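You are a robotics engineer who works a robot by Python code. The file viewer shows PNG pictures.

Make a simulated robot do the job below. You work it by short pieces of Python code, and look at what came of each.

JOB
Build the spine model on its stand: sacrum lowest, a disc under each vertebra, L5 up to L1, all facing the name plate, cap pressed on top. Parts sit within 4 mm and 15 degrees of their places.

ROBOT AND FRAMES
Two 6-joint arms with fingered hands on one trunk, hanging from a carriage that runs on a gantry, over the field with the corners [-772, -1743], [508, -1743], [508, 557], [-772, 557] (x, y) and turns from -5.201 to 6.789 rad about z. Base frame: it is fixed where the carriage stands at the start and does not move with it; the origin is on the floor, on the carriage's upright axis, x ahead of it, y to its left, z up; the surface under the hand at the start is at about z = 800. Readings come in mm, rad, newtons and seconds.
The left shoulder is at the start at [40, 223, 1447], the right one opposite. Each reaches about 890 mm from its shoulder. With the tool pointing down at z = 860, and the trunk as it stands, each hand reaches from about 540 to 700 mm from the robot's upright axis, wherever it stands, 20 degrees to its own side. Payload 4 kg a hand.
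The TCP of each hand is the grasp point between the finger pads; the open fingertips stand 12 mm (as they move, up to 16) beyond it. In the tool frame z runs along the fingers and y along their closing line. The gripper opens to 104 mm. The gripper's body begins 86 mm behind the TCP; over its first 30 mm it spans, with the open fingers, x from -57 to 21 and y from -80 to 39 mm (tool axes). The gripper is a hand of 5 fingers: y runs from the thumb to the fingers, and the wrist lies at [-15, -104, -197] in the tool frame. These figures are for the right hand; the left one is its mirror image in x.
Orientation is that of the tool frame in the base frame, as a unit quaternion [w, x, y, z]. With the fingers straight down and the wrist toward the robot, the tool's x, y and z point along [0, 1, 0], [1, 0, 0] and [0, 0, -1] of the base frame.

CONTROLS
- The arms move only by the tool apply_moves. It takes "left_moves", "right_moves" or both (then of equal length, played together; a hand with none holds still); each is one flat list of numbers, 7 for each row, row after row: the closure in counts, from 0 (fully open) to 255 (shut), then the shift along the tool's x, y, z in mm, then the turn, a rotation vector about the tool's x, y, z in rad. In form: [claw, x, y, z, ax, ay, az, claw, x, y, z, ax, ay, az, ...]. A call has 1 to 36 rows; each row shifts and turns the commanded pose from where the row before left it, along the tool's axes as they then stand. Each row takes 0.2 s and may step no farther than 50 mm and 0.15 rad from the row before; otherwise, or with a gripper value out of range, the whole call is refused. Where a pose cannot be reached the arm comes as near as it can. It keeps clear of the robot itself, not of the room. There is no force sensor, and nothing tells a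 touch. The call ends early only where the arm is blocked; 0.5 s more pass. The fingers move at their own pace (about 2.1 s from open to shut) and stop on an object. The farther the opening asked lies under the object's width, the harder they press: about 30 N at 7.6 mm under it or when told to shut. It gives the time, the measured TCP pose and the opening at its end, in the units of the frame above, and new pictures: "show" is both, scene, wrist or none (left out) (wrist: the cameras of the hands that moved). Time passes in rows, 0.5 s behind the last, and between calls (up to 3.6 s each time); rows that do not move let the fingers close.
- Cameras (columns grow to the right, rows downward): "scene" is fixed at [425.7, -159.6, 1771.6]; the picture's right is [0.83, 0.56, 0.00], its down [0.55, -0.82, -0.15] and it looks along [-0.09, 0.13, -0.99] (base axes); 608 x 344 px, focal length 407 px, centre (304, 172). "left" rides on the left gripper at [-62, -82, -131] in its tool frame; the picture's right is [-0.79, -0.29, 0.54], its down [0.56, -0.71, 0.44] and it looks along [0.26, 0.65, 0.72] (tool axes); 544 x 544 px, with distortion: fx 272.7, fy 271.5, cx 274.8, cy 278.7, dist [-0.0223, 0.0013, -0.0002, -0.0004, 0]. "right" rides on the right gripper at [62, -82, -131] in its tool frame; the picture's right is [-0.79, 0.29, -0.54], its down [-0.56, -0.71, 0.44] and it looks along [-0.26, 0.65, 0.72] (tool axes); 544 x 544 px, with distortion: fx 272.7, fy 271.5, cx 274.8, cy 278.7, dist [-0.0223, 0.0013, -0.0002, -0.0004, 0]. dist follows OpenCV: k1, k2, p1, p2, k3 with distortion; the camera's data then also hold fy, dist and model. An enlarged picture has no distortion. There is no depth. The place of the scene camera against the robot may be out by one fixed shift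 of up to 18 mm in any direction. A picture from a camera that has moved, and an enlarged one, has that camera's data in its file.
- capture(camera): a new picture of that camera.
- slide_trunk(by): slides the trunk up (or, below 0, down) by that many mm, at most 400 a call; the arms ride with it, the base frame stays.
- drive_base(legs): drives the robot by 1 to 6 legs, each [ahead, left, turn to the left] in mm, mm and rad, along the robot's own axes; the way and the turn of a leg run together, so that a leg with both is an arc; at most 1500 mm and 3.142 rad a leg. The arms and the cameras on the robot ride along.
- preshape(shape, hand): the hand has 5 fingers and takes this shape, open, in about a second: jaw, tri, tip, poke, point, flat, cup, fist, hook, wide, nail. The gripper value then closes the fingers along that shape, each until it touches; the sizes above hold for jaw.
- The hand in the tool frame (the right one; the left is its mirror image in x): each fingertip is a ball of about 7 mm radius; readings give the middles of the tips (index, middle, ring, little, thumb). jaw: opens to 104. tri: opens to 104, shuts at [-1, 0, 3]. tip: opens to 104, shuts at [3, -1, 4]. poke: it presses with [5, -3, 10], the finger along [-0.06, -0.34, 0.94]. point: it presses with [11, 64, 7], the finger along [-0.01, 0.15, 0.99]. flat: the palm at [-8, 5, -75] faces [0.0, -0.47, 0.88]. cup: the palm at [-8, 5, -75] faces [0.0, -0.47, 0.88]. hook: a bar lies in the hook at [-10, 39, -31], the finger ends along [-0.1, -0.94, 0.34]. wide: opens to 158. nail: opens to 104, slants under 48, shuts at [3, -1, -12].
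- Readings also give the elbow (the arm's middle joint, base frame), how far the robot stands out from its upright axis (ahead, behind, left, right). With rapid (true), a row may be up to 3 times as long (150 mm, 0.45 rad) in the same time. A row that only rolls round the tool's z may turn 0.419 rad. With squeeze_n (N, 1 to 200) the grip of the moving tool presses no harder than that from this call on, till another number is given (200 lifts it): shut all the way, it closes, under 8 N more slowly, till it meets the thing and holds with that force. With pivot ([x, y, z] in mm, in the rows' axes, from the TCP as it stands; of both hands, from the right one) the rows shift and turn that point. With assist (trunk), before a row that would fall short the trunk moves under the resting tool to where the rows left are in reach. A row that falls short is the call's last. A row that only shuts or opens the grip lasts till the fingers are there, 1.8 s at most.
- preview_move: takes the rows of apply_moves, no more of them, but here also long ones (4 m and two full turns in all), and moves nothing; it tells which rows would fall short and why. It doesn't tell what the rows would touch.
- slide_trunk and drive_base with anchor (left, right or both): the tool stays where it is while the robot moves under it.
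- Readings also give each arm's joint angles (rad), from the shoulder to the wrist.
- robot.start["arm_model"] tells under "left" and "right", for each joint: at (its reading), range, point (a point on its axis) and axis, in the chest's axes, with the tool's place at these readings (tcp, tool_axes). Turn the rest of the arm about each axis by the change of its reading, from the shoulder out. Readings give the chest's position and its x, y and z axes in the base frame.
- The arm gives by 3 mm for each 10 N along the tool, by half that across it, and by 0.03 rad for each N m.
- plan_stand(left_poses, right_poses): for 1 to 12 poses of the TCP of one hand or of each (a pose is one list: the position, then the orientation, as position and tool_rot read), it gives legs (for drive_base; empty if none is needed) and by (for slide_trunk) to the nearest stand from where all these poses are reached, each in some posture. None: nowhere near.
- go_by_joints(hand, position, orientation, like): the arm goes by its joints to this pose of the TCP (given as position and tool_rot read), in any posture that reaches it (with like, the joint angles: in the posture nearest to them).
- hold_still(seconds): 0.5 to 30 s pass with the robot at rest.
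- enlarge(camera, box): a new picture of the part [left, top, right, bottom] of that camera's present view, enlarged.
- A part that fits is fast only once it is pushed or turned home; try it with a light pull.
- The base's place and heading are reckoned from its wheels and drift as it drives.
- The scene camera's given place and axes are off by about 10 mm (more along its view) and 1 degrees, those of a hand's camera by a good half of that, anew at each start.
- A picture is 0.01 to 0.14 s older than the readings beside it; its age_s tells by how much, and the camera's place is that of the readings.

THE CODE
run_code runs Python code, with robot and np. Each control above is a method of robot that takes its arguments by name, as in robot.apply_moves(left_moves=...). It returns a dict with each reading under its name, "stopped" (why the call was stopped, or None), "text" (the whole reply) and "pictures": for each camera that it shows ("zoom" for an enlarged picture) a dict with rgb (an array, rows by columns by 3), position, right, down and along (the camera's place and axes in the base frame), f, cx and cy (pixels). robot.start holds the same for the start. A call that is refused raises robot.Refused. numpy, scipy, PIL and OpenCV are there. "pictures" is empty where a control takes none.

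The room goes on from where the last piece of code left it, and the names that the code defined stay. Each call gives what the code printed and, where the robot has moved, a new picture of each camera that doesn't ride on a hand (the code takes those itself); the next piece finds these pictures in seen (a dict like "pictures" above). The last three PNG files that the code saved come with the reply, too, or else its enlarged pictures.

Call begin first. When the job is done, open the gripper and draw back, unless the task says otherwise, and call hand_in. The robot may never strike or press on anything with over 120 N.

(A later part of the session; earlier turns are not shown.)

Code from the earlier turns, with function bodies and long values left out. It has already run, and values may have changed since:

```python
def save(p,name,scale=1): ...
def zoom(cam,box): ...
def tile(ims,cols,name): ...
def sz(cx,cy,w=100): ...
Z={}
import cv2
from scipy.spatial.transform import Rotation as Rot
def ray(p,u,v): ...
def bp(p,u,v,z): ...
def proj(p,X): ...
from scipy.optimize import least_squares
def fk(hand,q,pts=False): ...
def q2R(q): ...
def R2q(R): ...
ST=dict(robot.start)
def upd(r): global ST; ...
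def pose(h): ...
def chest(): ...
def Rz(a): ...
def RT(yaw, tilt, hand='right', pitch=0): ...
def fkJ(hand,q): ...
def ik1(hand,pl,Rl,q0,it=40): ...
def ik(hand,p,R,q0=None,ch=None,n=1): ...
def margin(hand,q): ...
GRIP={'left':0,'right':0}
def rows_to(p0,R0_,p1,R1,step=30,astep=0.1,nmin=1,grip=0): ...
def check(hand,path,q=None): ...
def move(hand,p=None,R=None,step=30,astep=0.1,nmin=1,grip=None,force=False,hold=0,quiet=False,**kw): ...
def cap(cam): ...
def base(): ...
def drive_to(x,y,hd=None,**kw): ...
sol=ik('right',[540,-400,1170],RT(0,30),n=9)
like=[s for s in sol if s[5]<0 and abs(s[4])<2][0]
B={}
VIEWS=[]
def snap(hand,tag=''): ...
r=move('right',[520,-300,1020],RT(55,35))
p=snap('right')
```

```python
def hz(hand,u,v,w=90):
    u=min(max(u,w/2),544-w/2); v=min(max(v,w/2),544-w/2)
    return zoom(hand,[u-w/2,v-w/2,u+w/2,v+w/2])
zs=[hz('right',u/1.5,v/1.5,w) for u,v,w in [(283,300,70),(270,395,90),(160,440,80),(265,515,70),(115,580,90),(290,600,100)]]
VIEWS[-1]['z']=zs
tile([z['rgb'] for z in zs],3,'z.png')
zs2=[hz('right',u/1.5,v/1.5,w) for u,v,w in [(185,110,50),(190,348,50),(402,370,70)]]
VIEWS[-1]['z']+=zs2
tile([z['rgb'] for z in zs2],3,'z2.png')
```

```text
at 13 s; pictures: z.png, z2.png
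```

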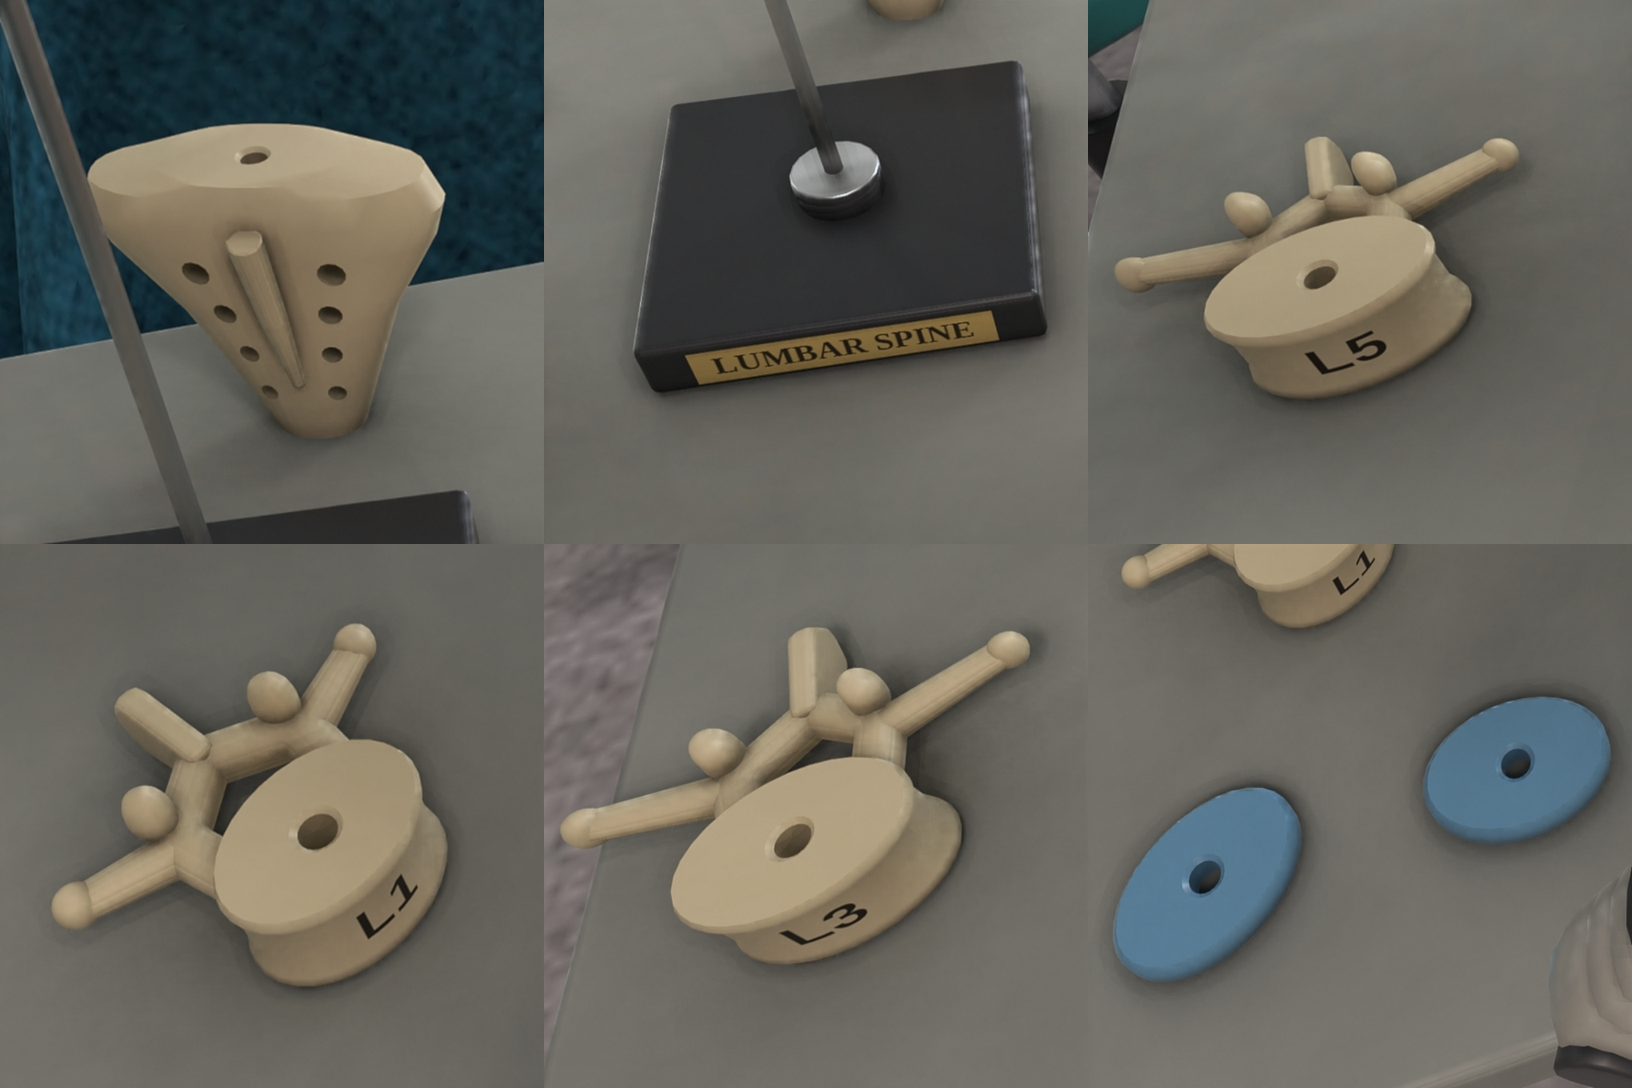

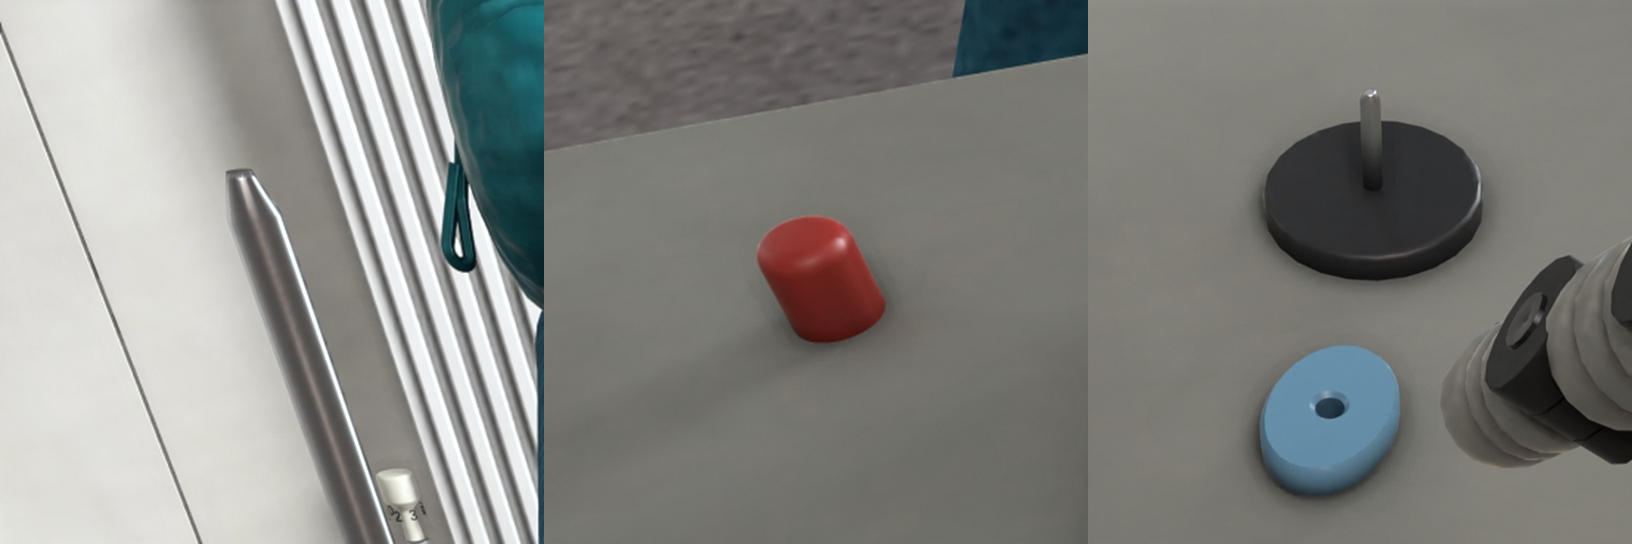

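```python
PTS=dict(d1=[248.7,-254.1,805],d2=[391.2,-237.2,805],d3=[464.2,-233.1,805],d4=[587.1,-248,805],d5=[581,-28.6,805],cap=[332.3,154.2,810])
def colscore(rgb,kind):
    a=np.asarray(rgb).astype(np.float32); a=cv2.GaussianBlur(a,(0,0),1.0); s=a.sum(2)+15
    if kind=='blue': return (a[...,2]-a[...,0])/s
    if kind=='red': return (a[...,0]-a[...,1])/s
    if kind=='bone': return (a[...,0]-a[...,2])/s
def blob(z,kind,thr):
    m=(colscore(z['rgb'],kind)>thr).astype(np.uint8)
    cs,_=cv2.findContours(m,cv2.RETR_EXTERNAL,cv2.CHAIN_APPROX_NONE)
    H,W=m.shape; best=None
    for c in cs:
        A=cv2.contourArea(c)
        if A<300: continue
        M=cv2.moments(c); cx,cy=M['m10']/M['m00'],M['m01']/M['m00']
        x,y,w,h=cv2.boundingRect(c)
        if x<=1 or y<=1 or x+w>=W-1 or y+h>=H-1: continue
        d=np.hypot(cx-W/2,cy-H/2)
        if best is None or d<best[0]: best=(d,cx,cy,A,A/cv2.contourArea(cv2.convexHull(c)),c[:,0,:])
    return best
def zoom_at(cam,p,X,size):
    uv=proj(p,X)[0]; dist=np.linalg.norm(np.array(X)-p['position'])
    if np.dot(np.array(X)-p['position'],p['along'])<0.3*dist: return None
    cosv=np.dot(np.array(X)-p['position'],p['along'])/dist
    w=size*p['f']/dist/cosv**1.5
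    H,W=p['rgb'].shape[:2]; h=w
    if cam=='scene': w=h*608/344
    if not(4<uv[0]<W-4 and 4<uv[1]<H-4): return None
    w=min(w,W);h=min(h,H)
    u=min(max(uv[0],w/2),W-w/2); v=min(max(uv[1],h/2),H-h/2)
    return zoom(cam,[float(u-w/2),float(v-h/2),float(u+w/2),float(v+h/2)])
OBS=[]
def observe(cam,show=None):
    if cam=='scene': p=cap('scene'); ps=None
    else: p=snap(cam); ps=pose(cam)
    ims=[];got=[]
    for n,X in PTS.items():
        z=zoom_at(cam,p,X,90)
        if z is None: continue
        b=blob(z,'red' if n=='cap' else 'blue',0.15 if n=='cap' else 0.07)
        im=np.asarray(z['rgb']).astype(np.uint8).copy()
        if b is not None and b[4]>0.975:
            OBS.append(dict(cam=cam,pose=ps,name=n,uv=(b[1],b[2]),z={k:v for k,v in z.items() if k!='rgb'},cont=b[5],view=len(VIEWS)-1 if cam!='scene' else -1,full={k:v for k,v in p.items() if k!='rgb'}))
            cv2.polylines(im,[b[5]],True,(255,255,0),1); got.append(n)
        ims.append(im)
    if show and ims: tile(ims,3,show)
    print(cam,got); return p
observe('right','z.png'); observe('scene','s.png')
o=OBS[0]; print(o['z'],o['full'])
```

```text
right ['d1', 'd2', 'd3', 'd5', 'cap']
scene ['d1', 'd2', 'd3', 'd5', 'cap']
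{'position': array([ 494. , -382.4, 1164.5]), 'right': array([ 0.95, -0.31, -0.01]), 'down': array([-0.24, -0.7 , -0.67]), 'along': array([ 0.2 ,  0.64, -0.74]), 'f': 1361.2, 'cx': 1423.6, 'cy': -683.1, 'age_s': 0.048} {'position': array([ 494. , -382.4, 1164.5]), 'right': array([ 0.95, -0.31, -0.01]), 'down': array([-0.24, -0.7 , -0.67]), 'along': array([ 0.2 ,  0.64, -0.74]), 'f': 272.7, 'cx': 274.8, 'cy': 278.7, 'fy': 271.5, 'dist': array([-0.02,  0.  , -0.  , -0.  ,  0.  ]), 'model': 'radial', 'age_s': 0.048}
at 13 s; pictures: scene, z.png, s.png
```

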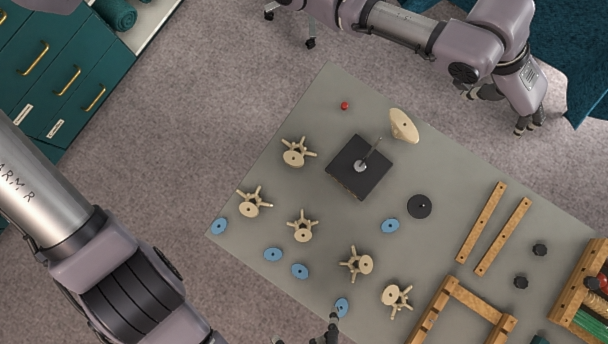

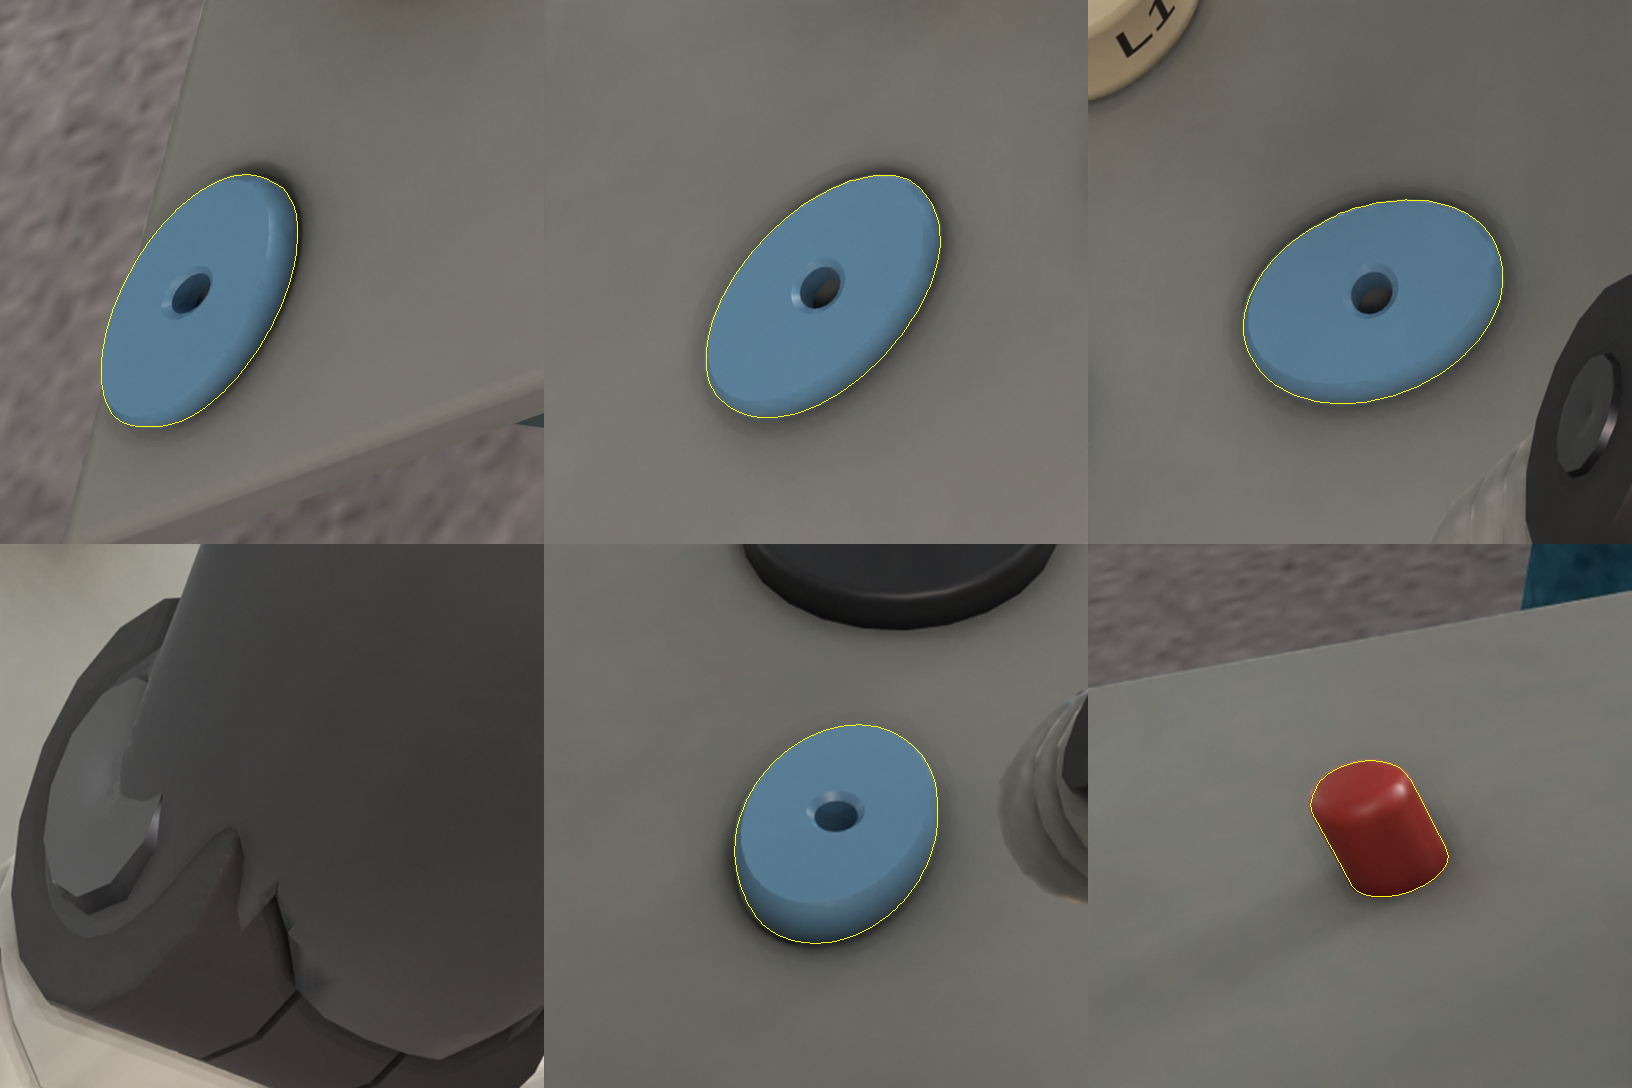

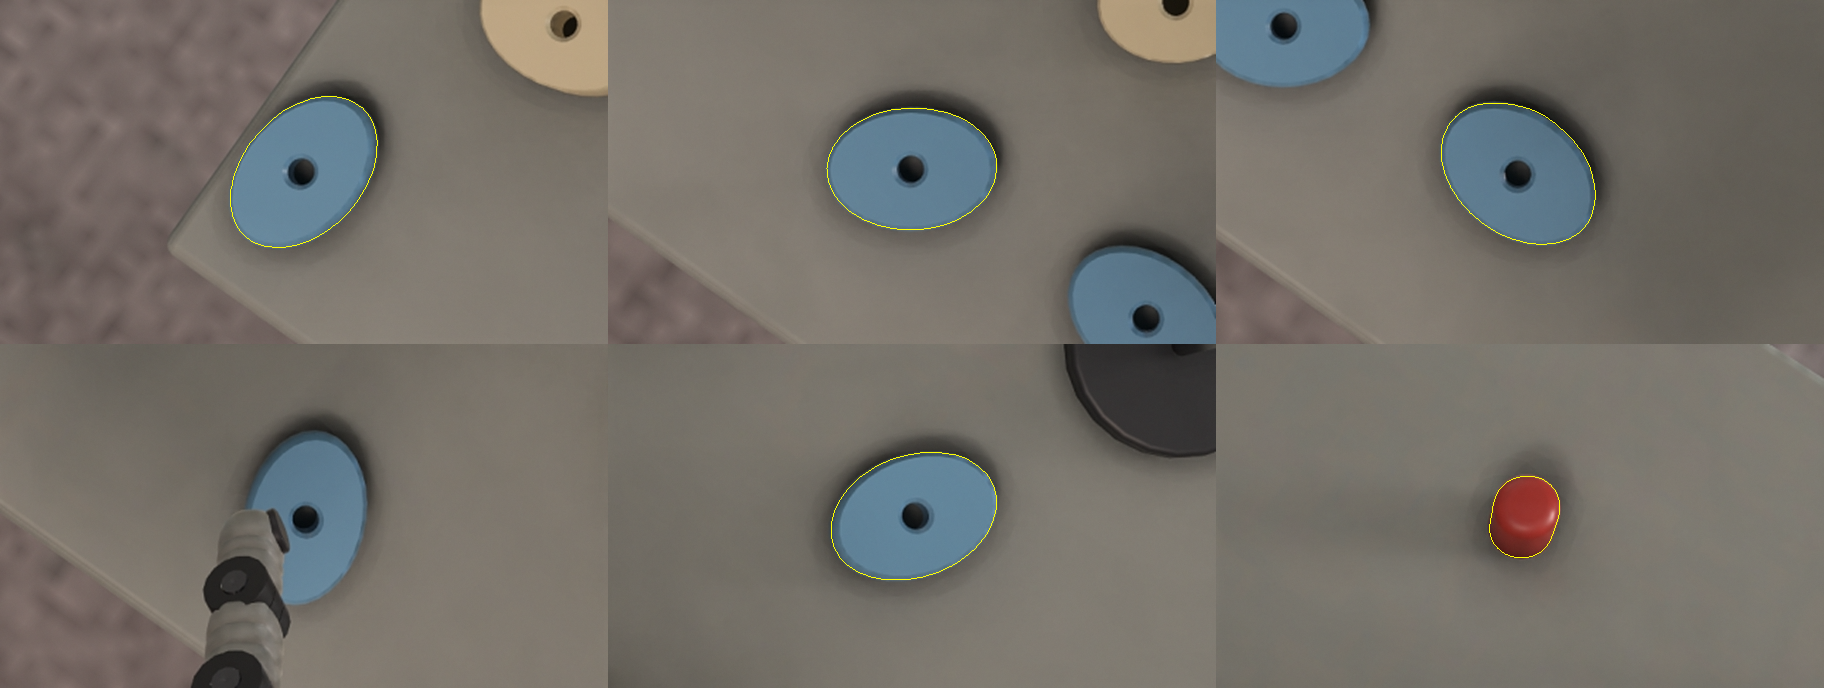

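```python
def handpts(hand,p,R):
    s=1 if hand=='right' else -1
    P=[(11,58,3,9),(0,-60,2,9),(11,55,-45,14),(0,-58,-45,16),(62,-82,-131,35),(-15,-104,-197,60),(-42,-10,-60,12),(-26,-7,-50,12),(-50,25,-60,14),(10,25,-90,14),(-50,25,-90,14),(-45,-60,-110,20),(5,-60,-110,20),(-15,-50,-150,45)]
    P=np.array(P,float); P[:,0]*=s
    return p+P[:,:3]@R.T,P[:,3]
ROD=np.array([444,46.,1106])
def clear(hand,path):
    zmin=1e9;dr=1e9
    for p,R in path:
        X,r=handpts(hand,p,R); zmin=min(zmin,(X[:,2]-r).min())
        d=np.hypot(np.hypot(X[:,0]-ROD[0],X[:,1]-ROD[1]),np.maximum(X[:,2]-ROD[2],0))-r
        dr=min(dr,d.min())
    return round(zmin),round(dr)
cands=[([500,-250,930],RT(50,45)),([430,-230,950],RT(30,30)),([400,-280,950],RT(10,10)),([450,-330,960],RT(-10,40)),([520,-300,930],RT(20,55)),([560,-220,960],RT(45,20)),([600,-200,1000],RT(60,10)),([520,-170,1080],RT(45,40)),([520,-260,1100],RT(25,20,pitch=15)),([480,-280,1000],RT(30,30,pitch=-15))]
p0,Rc=pose('right'); q=None
for p,R in cands:
    rows,path=rows_to(p0,Rc,np.array(p,float),R); ok,q2,info=check('right',path,q)
    print(p,ok,q2,info,clear('right',path))
    if ok: p0,Rc,q=np.array(p,float),R,q2
```

```text
[500, -250, 930] False [ 1.    0.29  0.    0.09  0.96 -1.54 -1.25] (array([ 514.92, -287.65,  998.33]), np.float64(7.006087362660551)) (920, 251)
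[430, -230, 950] True [ 0.04  0.29  0.    1.54  1.04 -1.26 -0.47] (np.float64(0.35), np.float64(0.41)) (939, 230)
[400, -280, 950] True [-0.24  0.22  0.    1.86  0.46 -0.99 -0.12] (np.float64(0.62), np.float64(0.14)) (939, 243)
[450, -330, 960] True [-0.16  0.5   0.    1.6   1.14 -0.71  0.1 ] (np.float64(0.68), np.float64(0.11)) (940, 304)
[520, -300, 930] False [ 0.69  0.4   0.    0.27  1.5  -1.29 -0.89] (array([ 508.33, -305.  ,  935.  ]), np.float64(12.07479811225509)) (909, 334)
[560, -220, 960] True [ 0.56  0.15  0.    0.93  0.84 -1.34 -0.87] (np.float64(0.55), np.float64(0.11)) (947, 254)
[600, -200, 1000] True [ 0.7   0.07  0.    0.85  0.71 -1.41 -1.1 ] (np.float64(0.48), np.float64(0.06)) (959, 249)
[520, -170, 1080] True [ 0.49  0.18  0.    1.32  1.09 -1.7  -0.4 ] (np.float64(0.31), np.float64(0.12)) (1002, 191)
[520, -260, 1100] True [ 0.43  0.23  0.    1.59  0.7  -1.77 -0.21] (np.float64(0.24), np.float64(0.09)) (1076, 209)
[480, -280, 1000] True [ 0.05  0.47  0.    1.54  1.36 -1.04 -0.53] (np.float64(0.36), np.float64(0.14)) (976, 285)
at 13 s; pictures: none, as the robot has not moved
```

```python
RODZ=[]
def rodview(cam,p,X=None):
    z=zoom_at(cam,p,ROD if X is None else X,50)
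    if z is not None: RODZ.append(dict(z=z,pose=pose(cam) if cam!='scene' else None,cam=cam,view=len(VIEWS)-1))
    return z
rodview('right',VIEWS[-1]['pic'])
ims=[]
for i in (1,2,3,5,6,7,8,9):
    p,R=cands[i]
    move('right',p,R)
    pic=observe('right'); rodview('right',pic); ims.append(pic['rgb'])
observe('scene')
tile(ims,4,'z.png')
tile([r['z']['rgb'] for r in RODZ],4,'rod.png')
```

```text
right at [ 430.8 -230.   947.8] err [ 0.8  0.  -2.2] rot err [ 0.43 -0.21 -0.3 ] open 103.9 (np.float64(0.35), np.float64(0.41))
right ['d5', 'cap']
right at [ 398.7 -279.7  949.1] err [-1.3  0.3 -0.9] rot err [-0.38 -0.1   0.09] open 103.9 (np.float64(0.62), np.float64(0.14))
right ['d2', 'd3', 'd5']
right at [ 451.9 -329.4  962. ] err [1.9 0.6 2. ] rot err [ 0.18 -0.12 -0.14] open 103.9 (np.float64(0.67), np.float64(0.11))
right ['d2', 'd3', 'd4', 'd5']
right at [ 557.2 -221.2  960.6] err [-2.8 -1.2  0.6] rot err [-0.09  0.22  0.03] open 103.9 (np.float64(0.55), np.float64(0.11))
right ['d3', 'd5']
right at [ 600.3 -199.4  999.3] err [ 0.3  0.6 -0.7] rot err [ 0.1   0.19 -0.03] open 103.9 (np.float64(0.48), np.float64(0.06))
right ['d3', 'd4', 'd5']
right at [ 520.4 -172.2 1081.6] err [ 0.4 -2.2  1.6] rot err [ 0.02 -0.16  0.18] open 103.9 (np.float64(0.31), np.float64(0.12))
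right ['d4', 'd5', 'cap']
right at [ 519.6 -260.  1100. ] err [-0.4  0.   0. ] rot err [ 0.2   0.13 -0.02] open 103.9 (np.float64(0.24), np.float64(0.09))
right ['d1', 'd2', 'd3', 'd4', 'd5', 'cap']
right at [ 480.7 -279.4 1000.5] err [0.7 0.6 0.5] rot err [-0.36 -0.19 -0.11] open 103.9 (np.float64(0.36), np.float64(0.14))
right ['d3', 'd5']
scene ['d1', 'd2', 'd3', 'd4', 'd5', 'cap']
at 30 s; pictures: scene
```

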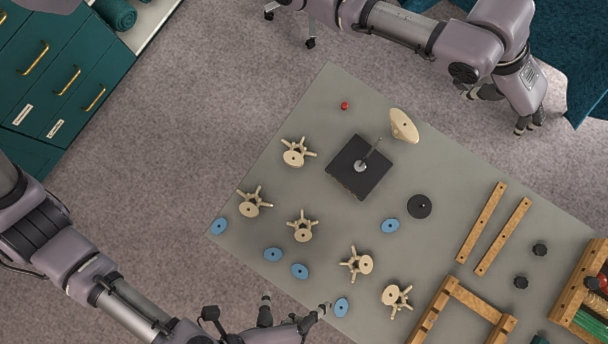

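```python
import os
print(os.listdir('.'))
# nominal camera-in-tool from the readings
def cam_in_tool(o):
    p,R=o['pose']; f=o['full']
    return R.T@(f['position']-p), R.T@np.array([f['right'],f['down'],f['along']]).T
cs=[cam_in_tool(o) for o in OBS if o['cam']=='right']
print(np.mean([c[0] for c in cs],0),np.std([c[0] for c in cs],0)); print(np.std([c[1] for c in cs],0)*1000)
def orth(M):
    U,S,Vt=np.linalg.svd(M); return U@Vt
NOM={'right':(np.mean([c[0] for c in cs],0),orth(np.mean([c[1] for c in cs],0)))}
def camframe(z): return np.array(z['position'],float),orth(np.array([z['right'],z['down'],z['along']]).T)
CAL={'right':np.zeros(6),'left':np.zeros(6),'scene':np.zeros(6)}
def corrected(z,cam,cal=None):
    c=CAL[cam] if cal is None else cal
    o,R=camframe(z); return o+R@c[:3],R@Rot.from_rotvec(c[3:]/1000).as_matrix()
def centroid_dir(o):
    # centroid of silhouette on a plane facing the object
    z=o['z']; c=o['cont'].astype(float)
    d=np.c_[(c[:,0]+0.5-z['cx'])/z['f'],(c[:,1]+0.5-z['cy'])/z['f'],np.ones(len(c))]
    m=d.mean(0); m/=np.linalg.norm(m); a=np.cross([0,1,0],m); a/=np.linalg.norm(a); b=np.cross(m,a)
    xy=np.c_[d@a/(d@m),d@b/(d@m)]*1000
    M=cv2.moments(xy.astype(np.float32)); v=m+a*M['m10']/M['m00']/1000+b*M['m01']/M['m00']/1000
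    return v/np.linalg.norm(v)
def BA(cams=('right','scene'),verbose=True):
    names=sorted({o['name'] for o in OBS}); obs=[o for o in OBS if o['cam'] in cams]
    for o in obs:
        if 'dir' not in o: o['dir']=centroid_dir(o)
    views=sorted({o['view'] for o in obs if o['view']>=0})
    x0=np.r_[np.concatenate([CAL[c] for c in cams]),np.concatenate([PTS[n] for n in names]),np.zeros(6*len(views))]
    nc=6*len(cams); npnt=3*len(names)
    def f(x,raw=False):
        res=[]
        for o in obs:
            c=x[6*cams.index(o['cam']):][:6].copy(); X=x[nc+3*names.index(o['name']):][:3]
            if o['view']>=0: c=c+x[nc+npnt+6*views.index(o['view']):][:6]
            p,R=corrected(o['z'],o['cam'],c); v=R.T@(X-p)
            e=v-o['dir']*np.dot(v,o['dir']); res.append(e/0.2)
        if raw: return np.array(res)*0.2
        pri=[x[6*i:6*i+6]/np.array([8,8,8,15,15,15]) for i in range(len(cams))]
        dz=np.array([x[nc+3*i+2] for i,n in enumerate(names) if n[0]=='d'])
        return np.r_[np.concatenate(res),np.concatenate(pri),(x[nc+npnt:].reshape(-1,6)/np.array([.5,.5,.5,2,2,2])).ravel(),(dz-dz.mean())/0.1]
    s=least_squares(f,x0,loss='soft_l1'); x=s.x
    cov=np.linalg.inv(s.jac.T@s.jac); sd=np.sqrt(np.diag(cov))
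    for i,c in enumerate(cams): CAL[c]=x[6*i:6*i+6]; print(c,CAL[c],'sd',sd[6*i:6*i+6])
    for i,n in enumerate(names): PTS[n]=x[nc+3*i:][:3]; print(n,PTS[n],sd[nc+3*i:][:3])
    print('res',np.linalg.norm(f(x,True),axis=1)); print(x[nc+npnt:].reshape(-1,6))
BA()
tile(ims,4,'views.png'); tile([r['z']['rgb'] for r in RODZ],4,'rod2.png')
```

```text
['now.json', '.link', 'r.png', '.new', '.mark', 's.png', '.shown', 'rod.png', 'l.png', 'z.png', 'printed.txt', 'pics', 'z2.png']
[  60.68  -81.65 -131.97] [0.68 1.16 0.83]
[[0.9  1.19 1.44]
 [1.87 1.12 1.55]
 [1.4  1.58 1.56]]
right [-0.11 -0.73 -9.32 -3.72 -6.12 -2.75] sd [0.99 1.05 1.45 1.73 2.9  2.92]
scene [  1.3    3.53 -17.31   1.43  -9.88  -4.57] sd [4.25 5.41 3.26 5.6  4.3  3.51]
cap [326.4  151.   810.66] [1.5  1.71 1.93]
d1 [ 242.35 -265.12  805.6 ] [1.2  1.17 1.49]
d2 [ 386.98 -246.24  805.62] [0.89 0.86 1.48]
d3 [ 461.36 -242.71  805.59] [0.85 0.8  1.48]
d4 [ 586.94 -256.45  805.61] [1.03 0.9  1.48]
d5 [579.2  -33.77 805.61] [1.01 1.05 1.49]
res [0.06 0.09 0.06 0.01 0.05 0.05 0.02 0.13 0.03 0.03 0.05 0.06 0.14 0.07
 0.02 0.02 0.06 0.02 0.06 0.06 0.01 0.07 0.11 0.06 0.16 0.5  0.13 0.08
 0.02 0.09 0.95 0.21 0.06 0.2  0.11 0.05 0.06 0.1  0.16 0.04 0.03]
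[[ 0.06 -0.16  0.13  0.33 -0.09 -0.51]
 [ 0.   -0.17  0.24  1.08  1.49  0.09]
 [-0.34  0.23 -0.23 -1.95 -1.54  0.27]
 [ 0.   -0.07  0.12  0.12  0.43 -0.93]
 [-0.2   0.07 -0.19 -0.76 -0.97  0.6 ]
 [-0.06 -0.   -0.05  0.33 -0.    0.79]
 [ 0.22  0.17  0.01 -1.1  -0.39  1.25]
 [-0.06  0.12 -0.13 -0.31  1.33  0.5 ]
 [ 0.42 -0.18  0.07  2.67 -0.26 -6.88]]
at 30 s; pictures: none, as the robot has not moved
```

View /workdir/runs/start0/rod2.png

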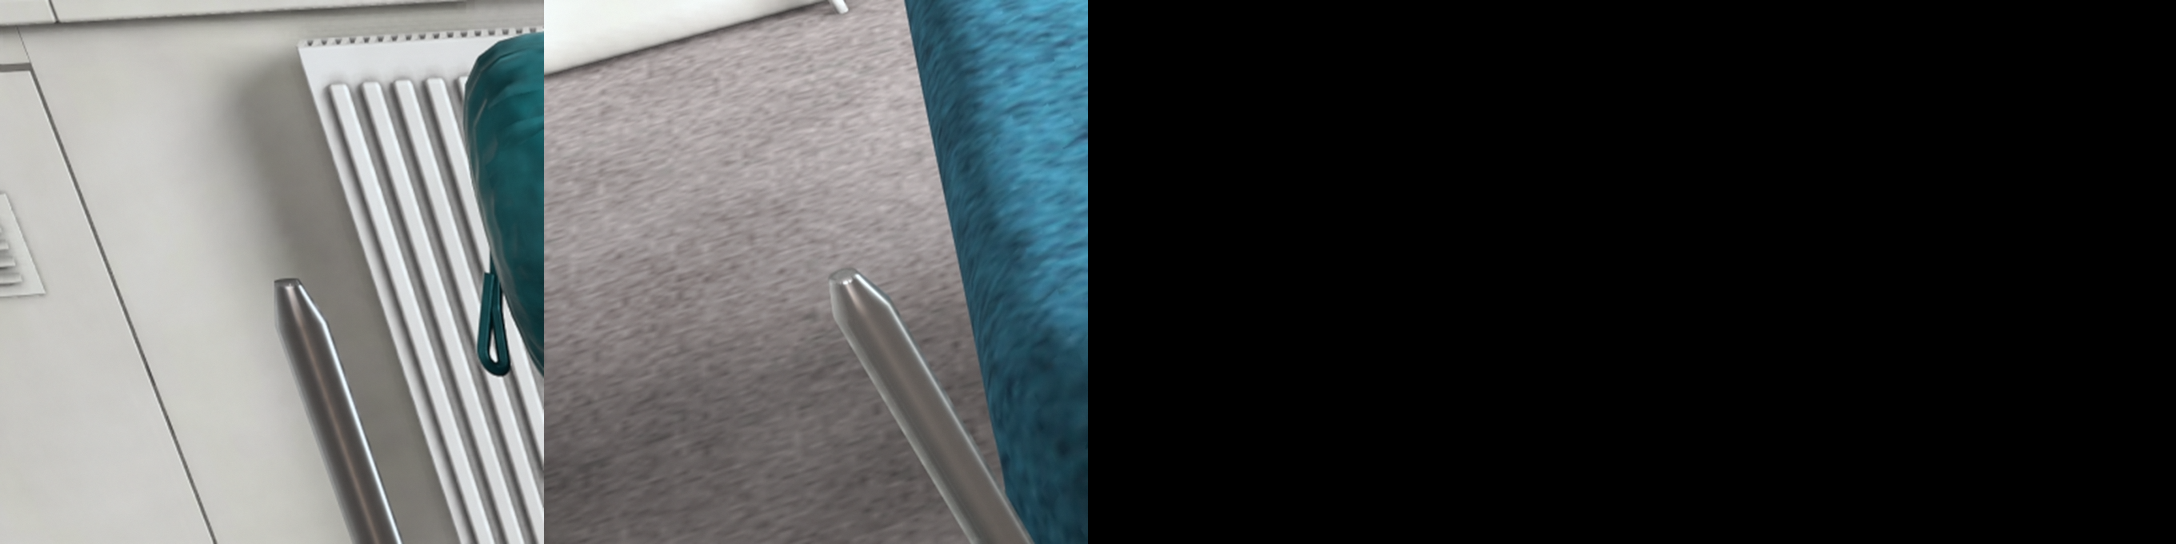

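View /workdir/runs/start0/views.png

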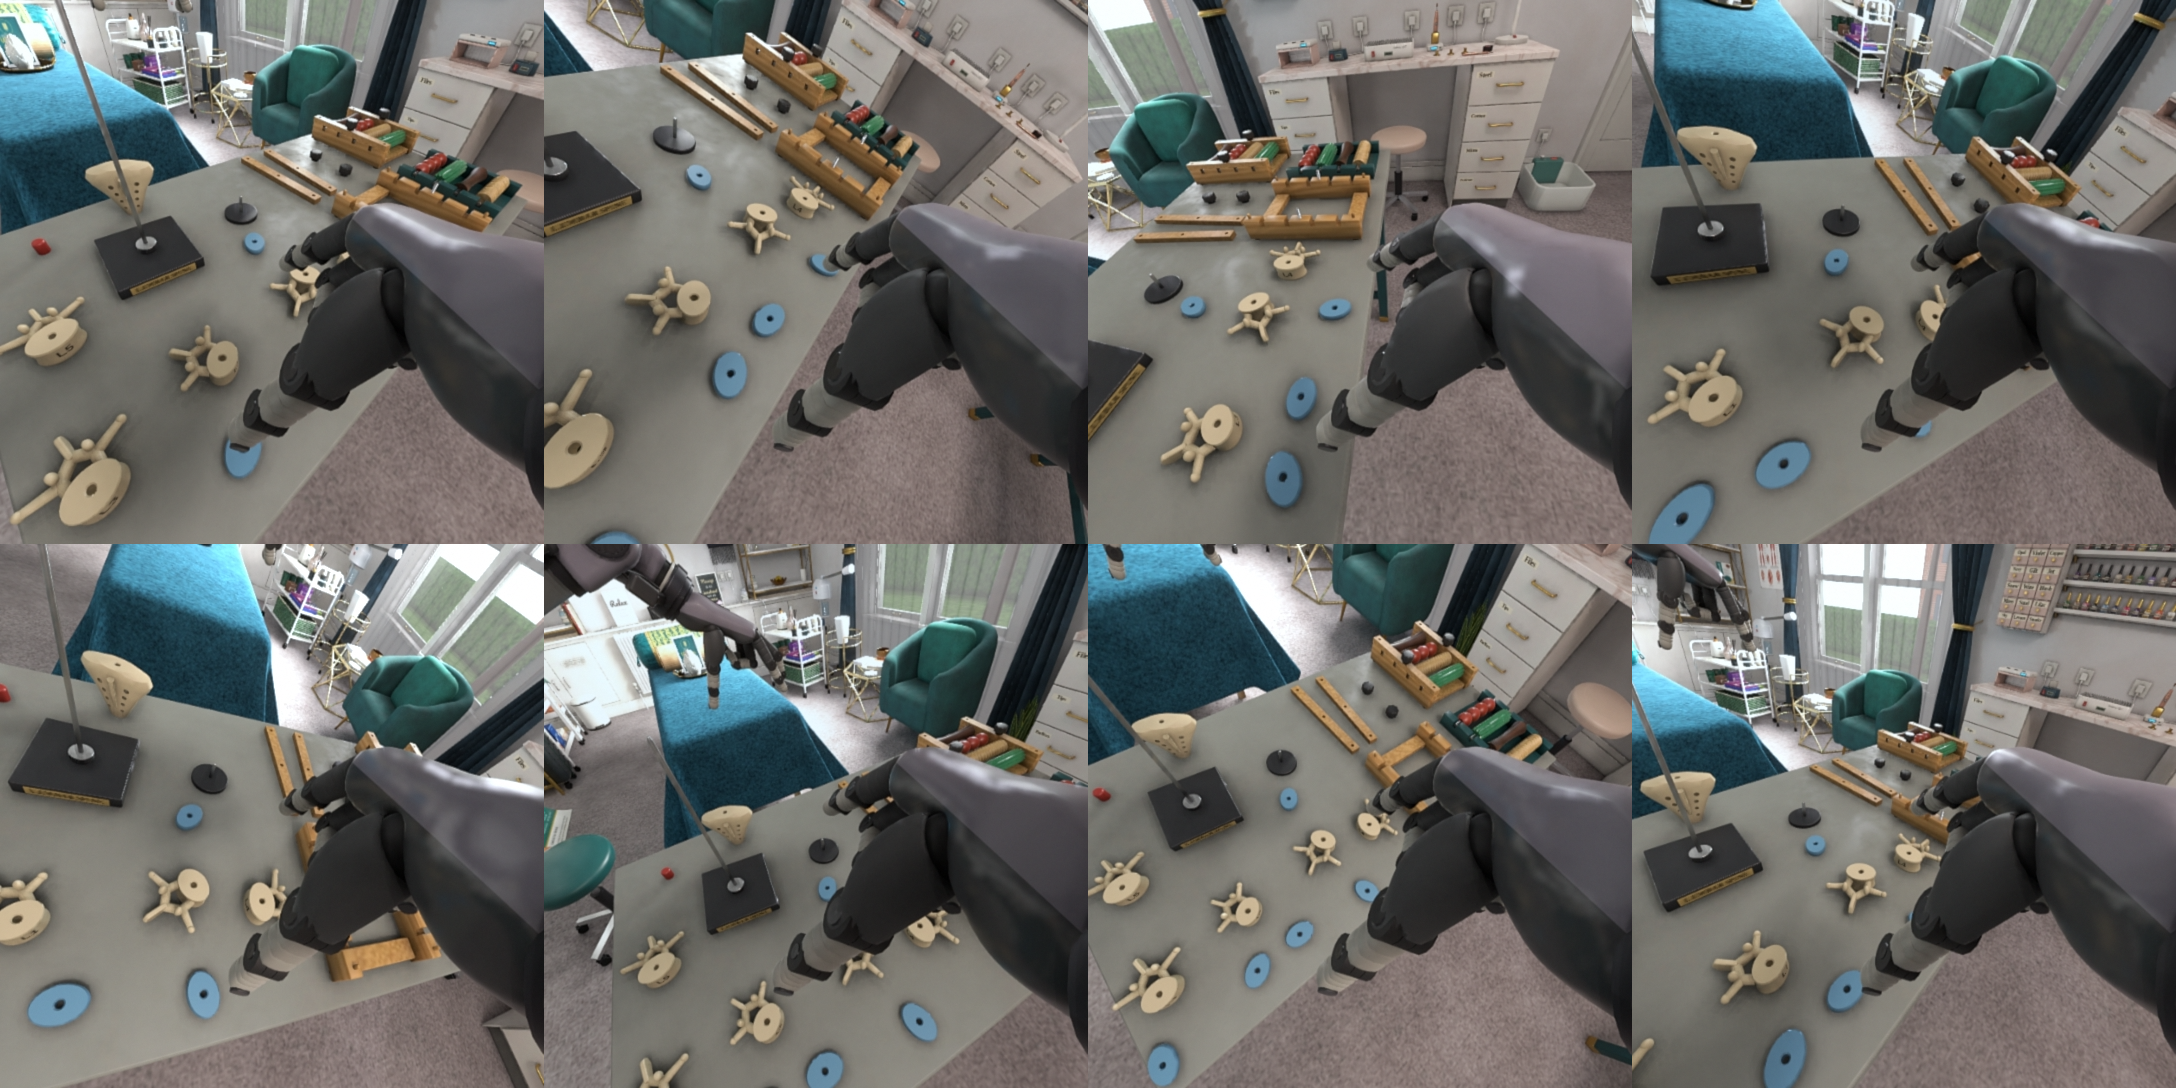

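```python
lastv=max(o['view'] for o in OBS)
OBS=[o for o in OBS if not(o['view']==lastv and o['name']=='d3')]
BA()
def C(z,cam):
    o,R=corrected(z,cam); d=dict(z); d.update(position=o,right=R[:,0],down=R[:,1],along=R[:,2]); return d
def tri(*obs):
    A=np.zeros((3,3));b=np.zeros(3);rs=[]
    for z,uv in obs:
        o,d=ray(z,*uv); M=np.eye(3)-np.outer(d,d); A+=M;b+=M@o; rs.append((o,M))
    X=np.linalg.solve(A,b); return X,np.array([np.linalg.norm(M@(X-o)) for o,M in rs])
v=[C(z,'right') for z in VIEWS[1]['z']]; Bc={k:C(z,'scene') for k,z in B.items()}
print('sac',tri((v[0],(255,157)),(Bc['sac'],(397,192))))
print('rodbase',tri((v[1],(291,168)),(Bc['stand'],(250,121))))
print('L5',tri((v[2],(231,273)),(Bc['va'],(289,203))))
print('L1',tri((v[3],(318,286)),(Bc['vc'],(365,112))))
print('L3',tri((v[4],(249,295)),(Bc['vb'],(351,157))))
print('tip',tri((C(RODZ[0]['z'],'right'),(287,283)),(C(RODZ[1]['z'],'right'),(299,276)),(C(Z['stand'],'scene'),(387,53))))
zs_=C(Z['stand'],'scene')
for a,b in [((129,104),(280,35)),((476,62),(440,169)),((496,291),(305,326)),((91,352),(143,190))]:
    print('corner',tri((v[1],a),(zs_,b)))
for o in OBS:
    if o['cam']=='scene':
        z=C(o['z'],'scene'); P=np.array([bp(z,u,w,805.5)[:2] for u,w in o['cont']]).astype(np.float32)
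        print(o['name'],cv2.fitEllipse(P))
```

```text
right [-0.33 -0.78 -9.51 -3.9  -5.15 -2.61] sd [0.99 1.05 1.47 1.72 2.86 2.9 ]
scene [  1.41   2.92 -17.05   0.6   -9.95  -4.28] sd [4.25 5.31 3.25 5.51 4.3  3.48]
cap [326.65 150.71 810.78] [1.49 1.69 1.98]
d1 [ 242.5  -265.18  805.85] [1.19 1.16 1.52]
d2 [ 387.06 -246.34  805.87] [0.89 0.87 1.52]
d3 [ 461.44 -242.85  805.84] [0.85 0.81 1.52]
d4 [ 586.97 -256.61  805.86] [1.04 0.9  1.52]
d5 [579.26 -34.01 805.86] [0.99 1.05 1.52]
res [0.08 0.09 0.07 0.01 0.05 0.05 0.01 0.12 0.02 0.04 0.06 0.06 0.13 0.08
 0.02 0.   0.09 0.01 0.05 0.04 0.01 0.08 0.1  0.06 0.17 0.5  0.12 0.08
 0.02 0.07 0.95 0.22 0.05 0.02 0.06 0.05 0.09 0.16 0.03 0.04]
[[ 0.08 -0.2   0.16  0.38 -0.4  -0.74]
 [ 0.   -0.18  0.24  1.25  1.51 -0.04]
 [-0.27  0.22 -0.22 -1.64 -1.4  -0.07]
 [ 0.08 -0.14  0.13  0.55  0.14 -1.2 ]
 [-0.15  0.09 -0.2  -0.64 -1.02  0.16]
 [-0.03  0.02 -0.08  0.33 -0.09  0.34]
 [ 0.21  0.15  0.04 -1.   -0.59  0.89]
 [-0.03  0.12 -0.13 -0.24  1.14  0.33]
 [ 0.08 -0.09  0.04  0.69  0.74  0.16]]
sac (array([472.58, 168.09, 885.52]), array([0.37, 0.37]))
rodbase (array([440.89,  41.88, 830.65]), array([0.38, 0.38]))
L5 (array([298.79, -31.4 , 827.  ]), array([0.11, 0.11]))
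L1 (array([ 420.86, -169.62,  826.06]), array([0.01, 0.01]))
L3 (array([ 280.39, -192.45,  826.1 ]), array([0.03, 0.03]))
tip (array([ 440.59,   42.7 , 1111.01]), array([0.46, 0.39, 0.09]))
corner (array([389.96, 106.12, 820.68]), array([0.11, 0.11]))
corner (array([505.92,  92.38, 819.76]), array([0.71, 0.71]))
corner (array([492.59, -22.85, 820.12]), array([1.59, 1.59]))
corner (array([375.9 , -10.19, 820.29]), array([0.26, 0.26]))
d1 ((242.18704223632812, -265.18780517578125), (32.80868911743164, 45.990787506103516), 172.1529998779297)
d2 ((386.8229675292969, -246.3783721923828), (32.18236541748047, 45.7733154296875), 125.41239929199219)
d3 ((461.3980407714844, -242.85134887695312), (32.674102783203125, 45.35384750366211), 89.46585083007812)
d5 ((579.183349609375, -33.83853530883789), (32.12500762939453, 46.25712966918945), 144.7667999267578)
cap ((325.8627624511719, 152.47152709960938), (18.29629898071289, 23.675315856933594), 16.836280822753906)
d1 ((242.1960906982422, -265.1812744140625), (32.86213302612305, 46.02287292480469), 172.00546264648438)
d2 ((386.7914733886719, -246.3569793701172), (32.26481246948242, 45.870513916015625), 125.28379821777344)
d3 ((461.3707275390625, -242.8610382080078), (32.67524337768555, 45.35871505737305), 89.23287200927734)
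d4 ((586.8463745117188, -256.81903076171875), (32.240318298339844, 45.963069915771484), 18.426677703857422)
d5 ((579.1759033203125, -33.836788177490234), (32.12325668334961, 46.24970626831055), 144.8400115966797)
cap ((325.8591003417969, 152.48255920410156), (18.31392478942871, 23.673316955566406), 17.00920867919922)
at 30 s; pictures: none, as the robot has not moved
```

```python
ROD=np.array([440.7,42.3,1111.0]); SAC=np.array([472.6,168.1,885.5])
move('right',[480,-400,1080],RT(10,30))
candsL=[([560,300,1080],RT(-30,20,'left')),([540,330,1020],RT(-55,35,'left')),([440,330,960],RT(-45,40,'left')),([560,300,980],RT(-50,20,'left')),([610,220,1020],RT(-65,10,'left')),([520,240,1090],RT(-50,35,'left')),([500,220,1120],RT(-25,15,'left',pitch=12))]
p0,Rc=pose('left'); q=None
for p,R in candsL:
    rows,path=rows_to(p0,Rc,np.array(p,float),R); ok,q2,info=check('left',path,q)
    print(p,ok,q2,info,clear('left',path))
    if ok: p0,Rc,q=np.array(p,float),R,q2
```

```text
right at [ 482.5 -401.5 1079.7] err [ 2.5 -1.5 -0.3] rot err [0.25 0.32 0.16] open 103.9 (np.float64(0.87), np.float64(0.1))
[560, 300, 1080] True [ 0.42  0.37  0.    1.45  0.94 -1.46 -0.39] (np.float64(0.33), np.float64(0.17)) (1056, 137)
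[540, 330, 1020] False [ 0.89  0.35  0.    0.43  1.01 -1.61 -1.09] (array([ 543.33,  325.  , 1030.  ]), np.float64(3.334296727030008)) (1009, 256)
[440, 330, 960] True [ 0.45  0.44  0.    0.85  1.29 -1.61 -0.92] (np.float64(0.4), np.float64(0.18)) (949, 233)
[560, 300, 980] True [ 0.7   0.28  0.    0.71  0.94 -1.43 -1.08] (np.float64(0.43), np.float64(0.07)) (953, 230)
[610, 220, 1020] True [ 0.81  0.11  0.    0.72  0.74 -1.46 -1.21] (np.float64(0.51), np.float64(0.05)) (979, 210)
[520, 240, 1090] True [ 0.54  0.3   0.    1.27  1.14 -1.77 -0.54] (np.float64(0.24), np.float64(0.12)) (1020, 173)
[500, 220, 1120] True [ 0.35  0.1   0.    1.82  0.52 -1.82 -0.18] (np.float64(0.19), np.float64(0.14)) (1087, 166)
at 32 s; pictures: scene
```

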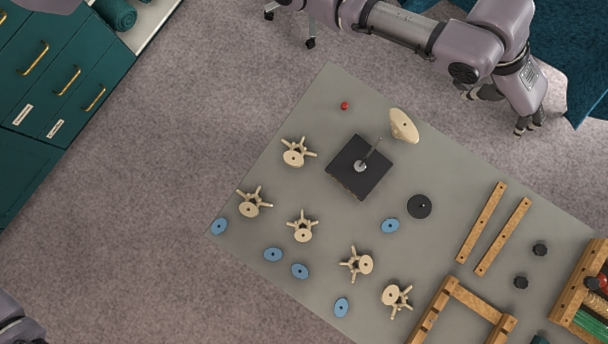

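```python
upd(robot.preshape(shape='tip',hand='left'))
SZ=[]; ims=[]
for i in (0,2,3,4,5,6):
    p,R=candsL[i]
    move('left',p,R)
    pic=observe('left'); rodview('left',pic); ims.append(pic['rgb'])
    z=zoom_at('left',pic,SAC-[0,0,40],130)
    if z is not None: SZ.append(z)
tile(ims,3,'views.png'); tile([z['rgb'] for z in SZ],3,'sac.png')
BA(('right','scene','left'))
```

```text
left at [ 559.1  301.1 1080.1] err [-0.9  1.1  0.1] rot err [ 0.16 -0.11 -0.1 ] open 98.9 (np.float64(0.33), np.float64(0.17))
left ['d4', 'd5']
left at [439.2 328.6 962. ] err [-0.8 -1.4  2. ] rot err [-0.1   0.04 -0.21] open 98.9 (np.float64(0.4), np.float64(0.18))
left ['cap']
left at [559.8 302.1 978.2] err [-0.2  2.1 -1.8] rot err [-0.17  0.28  0.03] open 98.9 (np.float64(0.43), np.float64(0.07))
left ['d2', 'd5']
left at [ 612.4  219.6 1020.8] err [ 2.4 -0.4  0.8] rot err [ 0.38 -0.17  0.01] open 98.9 (np.float64(0.51), np.float64(0.07))
left ['d2', 'd3', 'd5']
left at [ 519.1  239.2 1090.2] err [-0.9 -0.8  0.2] rot err [-0.06  0.11 -0.4 ] open 98.9 (np.float64(0.24), np.float64(0.14))
left ['d1', 'd2', 'd4', 'd5', 'cap']
left at [ 498.7  222.8 1118.1] err [-1.3  2.8 -1.9] rot err [ 0.21 -0.03  0.04] open 98.9 (np.float64(0.19), np.float64(0.14))
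left ['d3', 'd4', 'cap']
right [-0.61 -0.62 -9.45 -3.69 -4.92 -4.32] sd [0.96 1.05 1.28 1.63 2.52 2.71]
scene [ -1.84   7.59 -17.21   5.13  -7.09  -6.18] sd [4.13 3.77 2.67 3.94 4.17 3.1 ]
left [ -2.94  -3.89   6.69 -15.08  19.31  -8.84] sd [1.67 1.81 1.9  2.43 3.05 2.96]
cap [325.87 151.17 809.36] [1.23 1.23 1.46]
d1 [ 242.84 -265.68  805.64] [1.11 1.1  1.33]
d2 [ 387.04 -246.57  805.65] [0.85 0.85 1.32]
d3 [ 461.49 -242.9   805.38] [0.82 0.81 1.33]
d4 [ 587.   -256.68  805.79] [0.99 0.9  1.34]
d5 [579.02 -34.05 805.65] [0.85 0.9  1.33]
res [0.1  0.01 0.11 0.03 0.13 0.15 0.1  0.14 0.06 0.07 0.05 0.04 0.11 0.03
 0.02 0.02 0.06 0.05 0.07 0.03 0.01 0.09 0.12 0.06 0.17 0.47 0.12 0.14
 0.12 0.14 1.06 0.17 0.04 0.02 0.14 0.06 0.13 0.17 0.06 0.06 0.14 0.13
 0.05 0.37 7.41 0.29 0.57 1.87 0.33 9.66 0.13 0.19 0.08 1.14 0.88 0.17]
[[ -0.03  -0.35   0.28  -0.17  -0.27  -1.1 ]
 [  0.1   -0.12   0.08   1.05   1.59  -0.95]
 [ -0.2    0.28  -0.26  -1.45  -1.11   0.38]
 [  0.26  -0.15   0.01   0.84   0.13  -1.03]
 [ -0.18   0.07  -0.11  -0.54  -1.03   0.22]
 [ -0.08  -0.02  -0.04   0.52  -0.15   0.68]
 [  0.16   0.2    0.04  -1.41  -0.84   0.97]
 [ -0.09   0.18  -0.05   0.03   1.2    0.37]
 [  0.07  -0.1    0.03   0.76   0.61   0.19]
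 [  0.24   0.04   0.07  -5.67   0.65   2.73]
 [  0.16  -0.31  -0.02   2.14   1.04  -1.02]
 [  0.68  -0.09   0.64  -7.78  -8.91 -13.06]
 [ -0.27   0.61  -1.     3.35   3.13   0.46]
 [ -0.48  -0.07  -0.19   0.13  -3.18  -0.58]
 [ -0.22  -0.02   0.21   0.33   0.67   1.58]]
at 45 s; pictures: scene, views.png, sac.png
```

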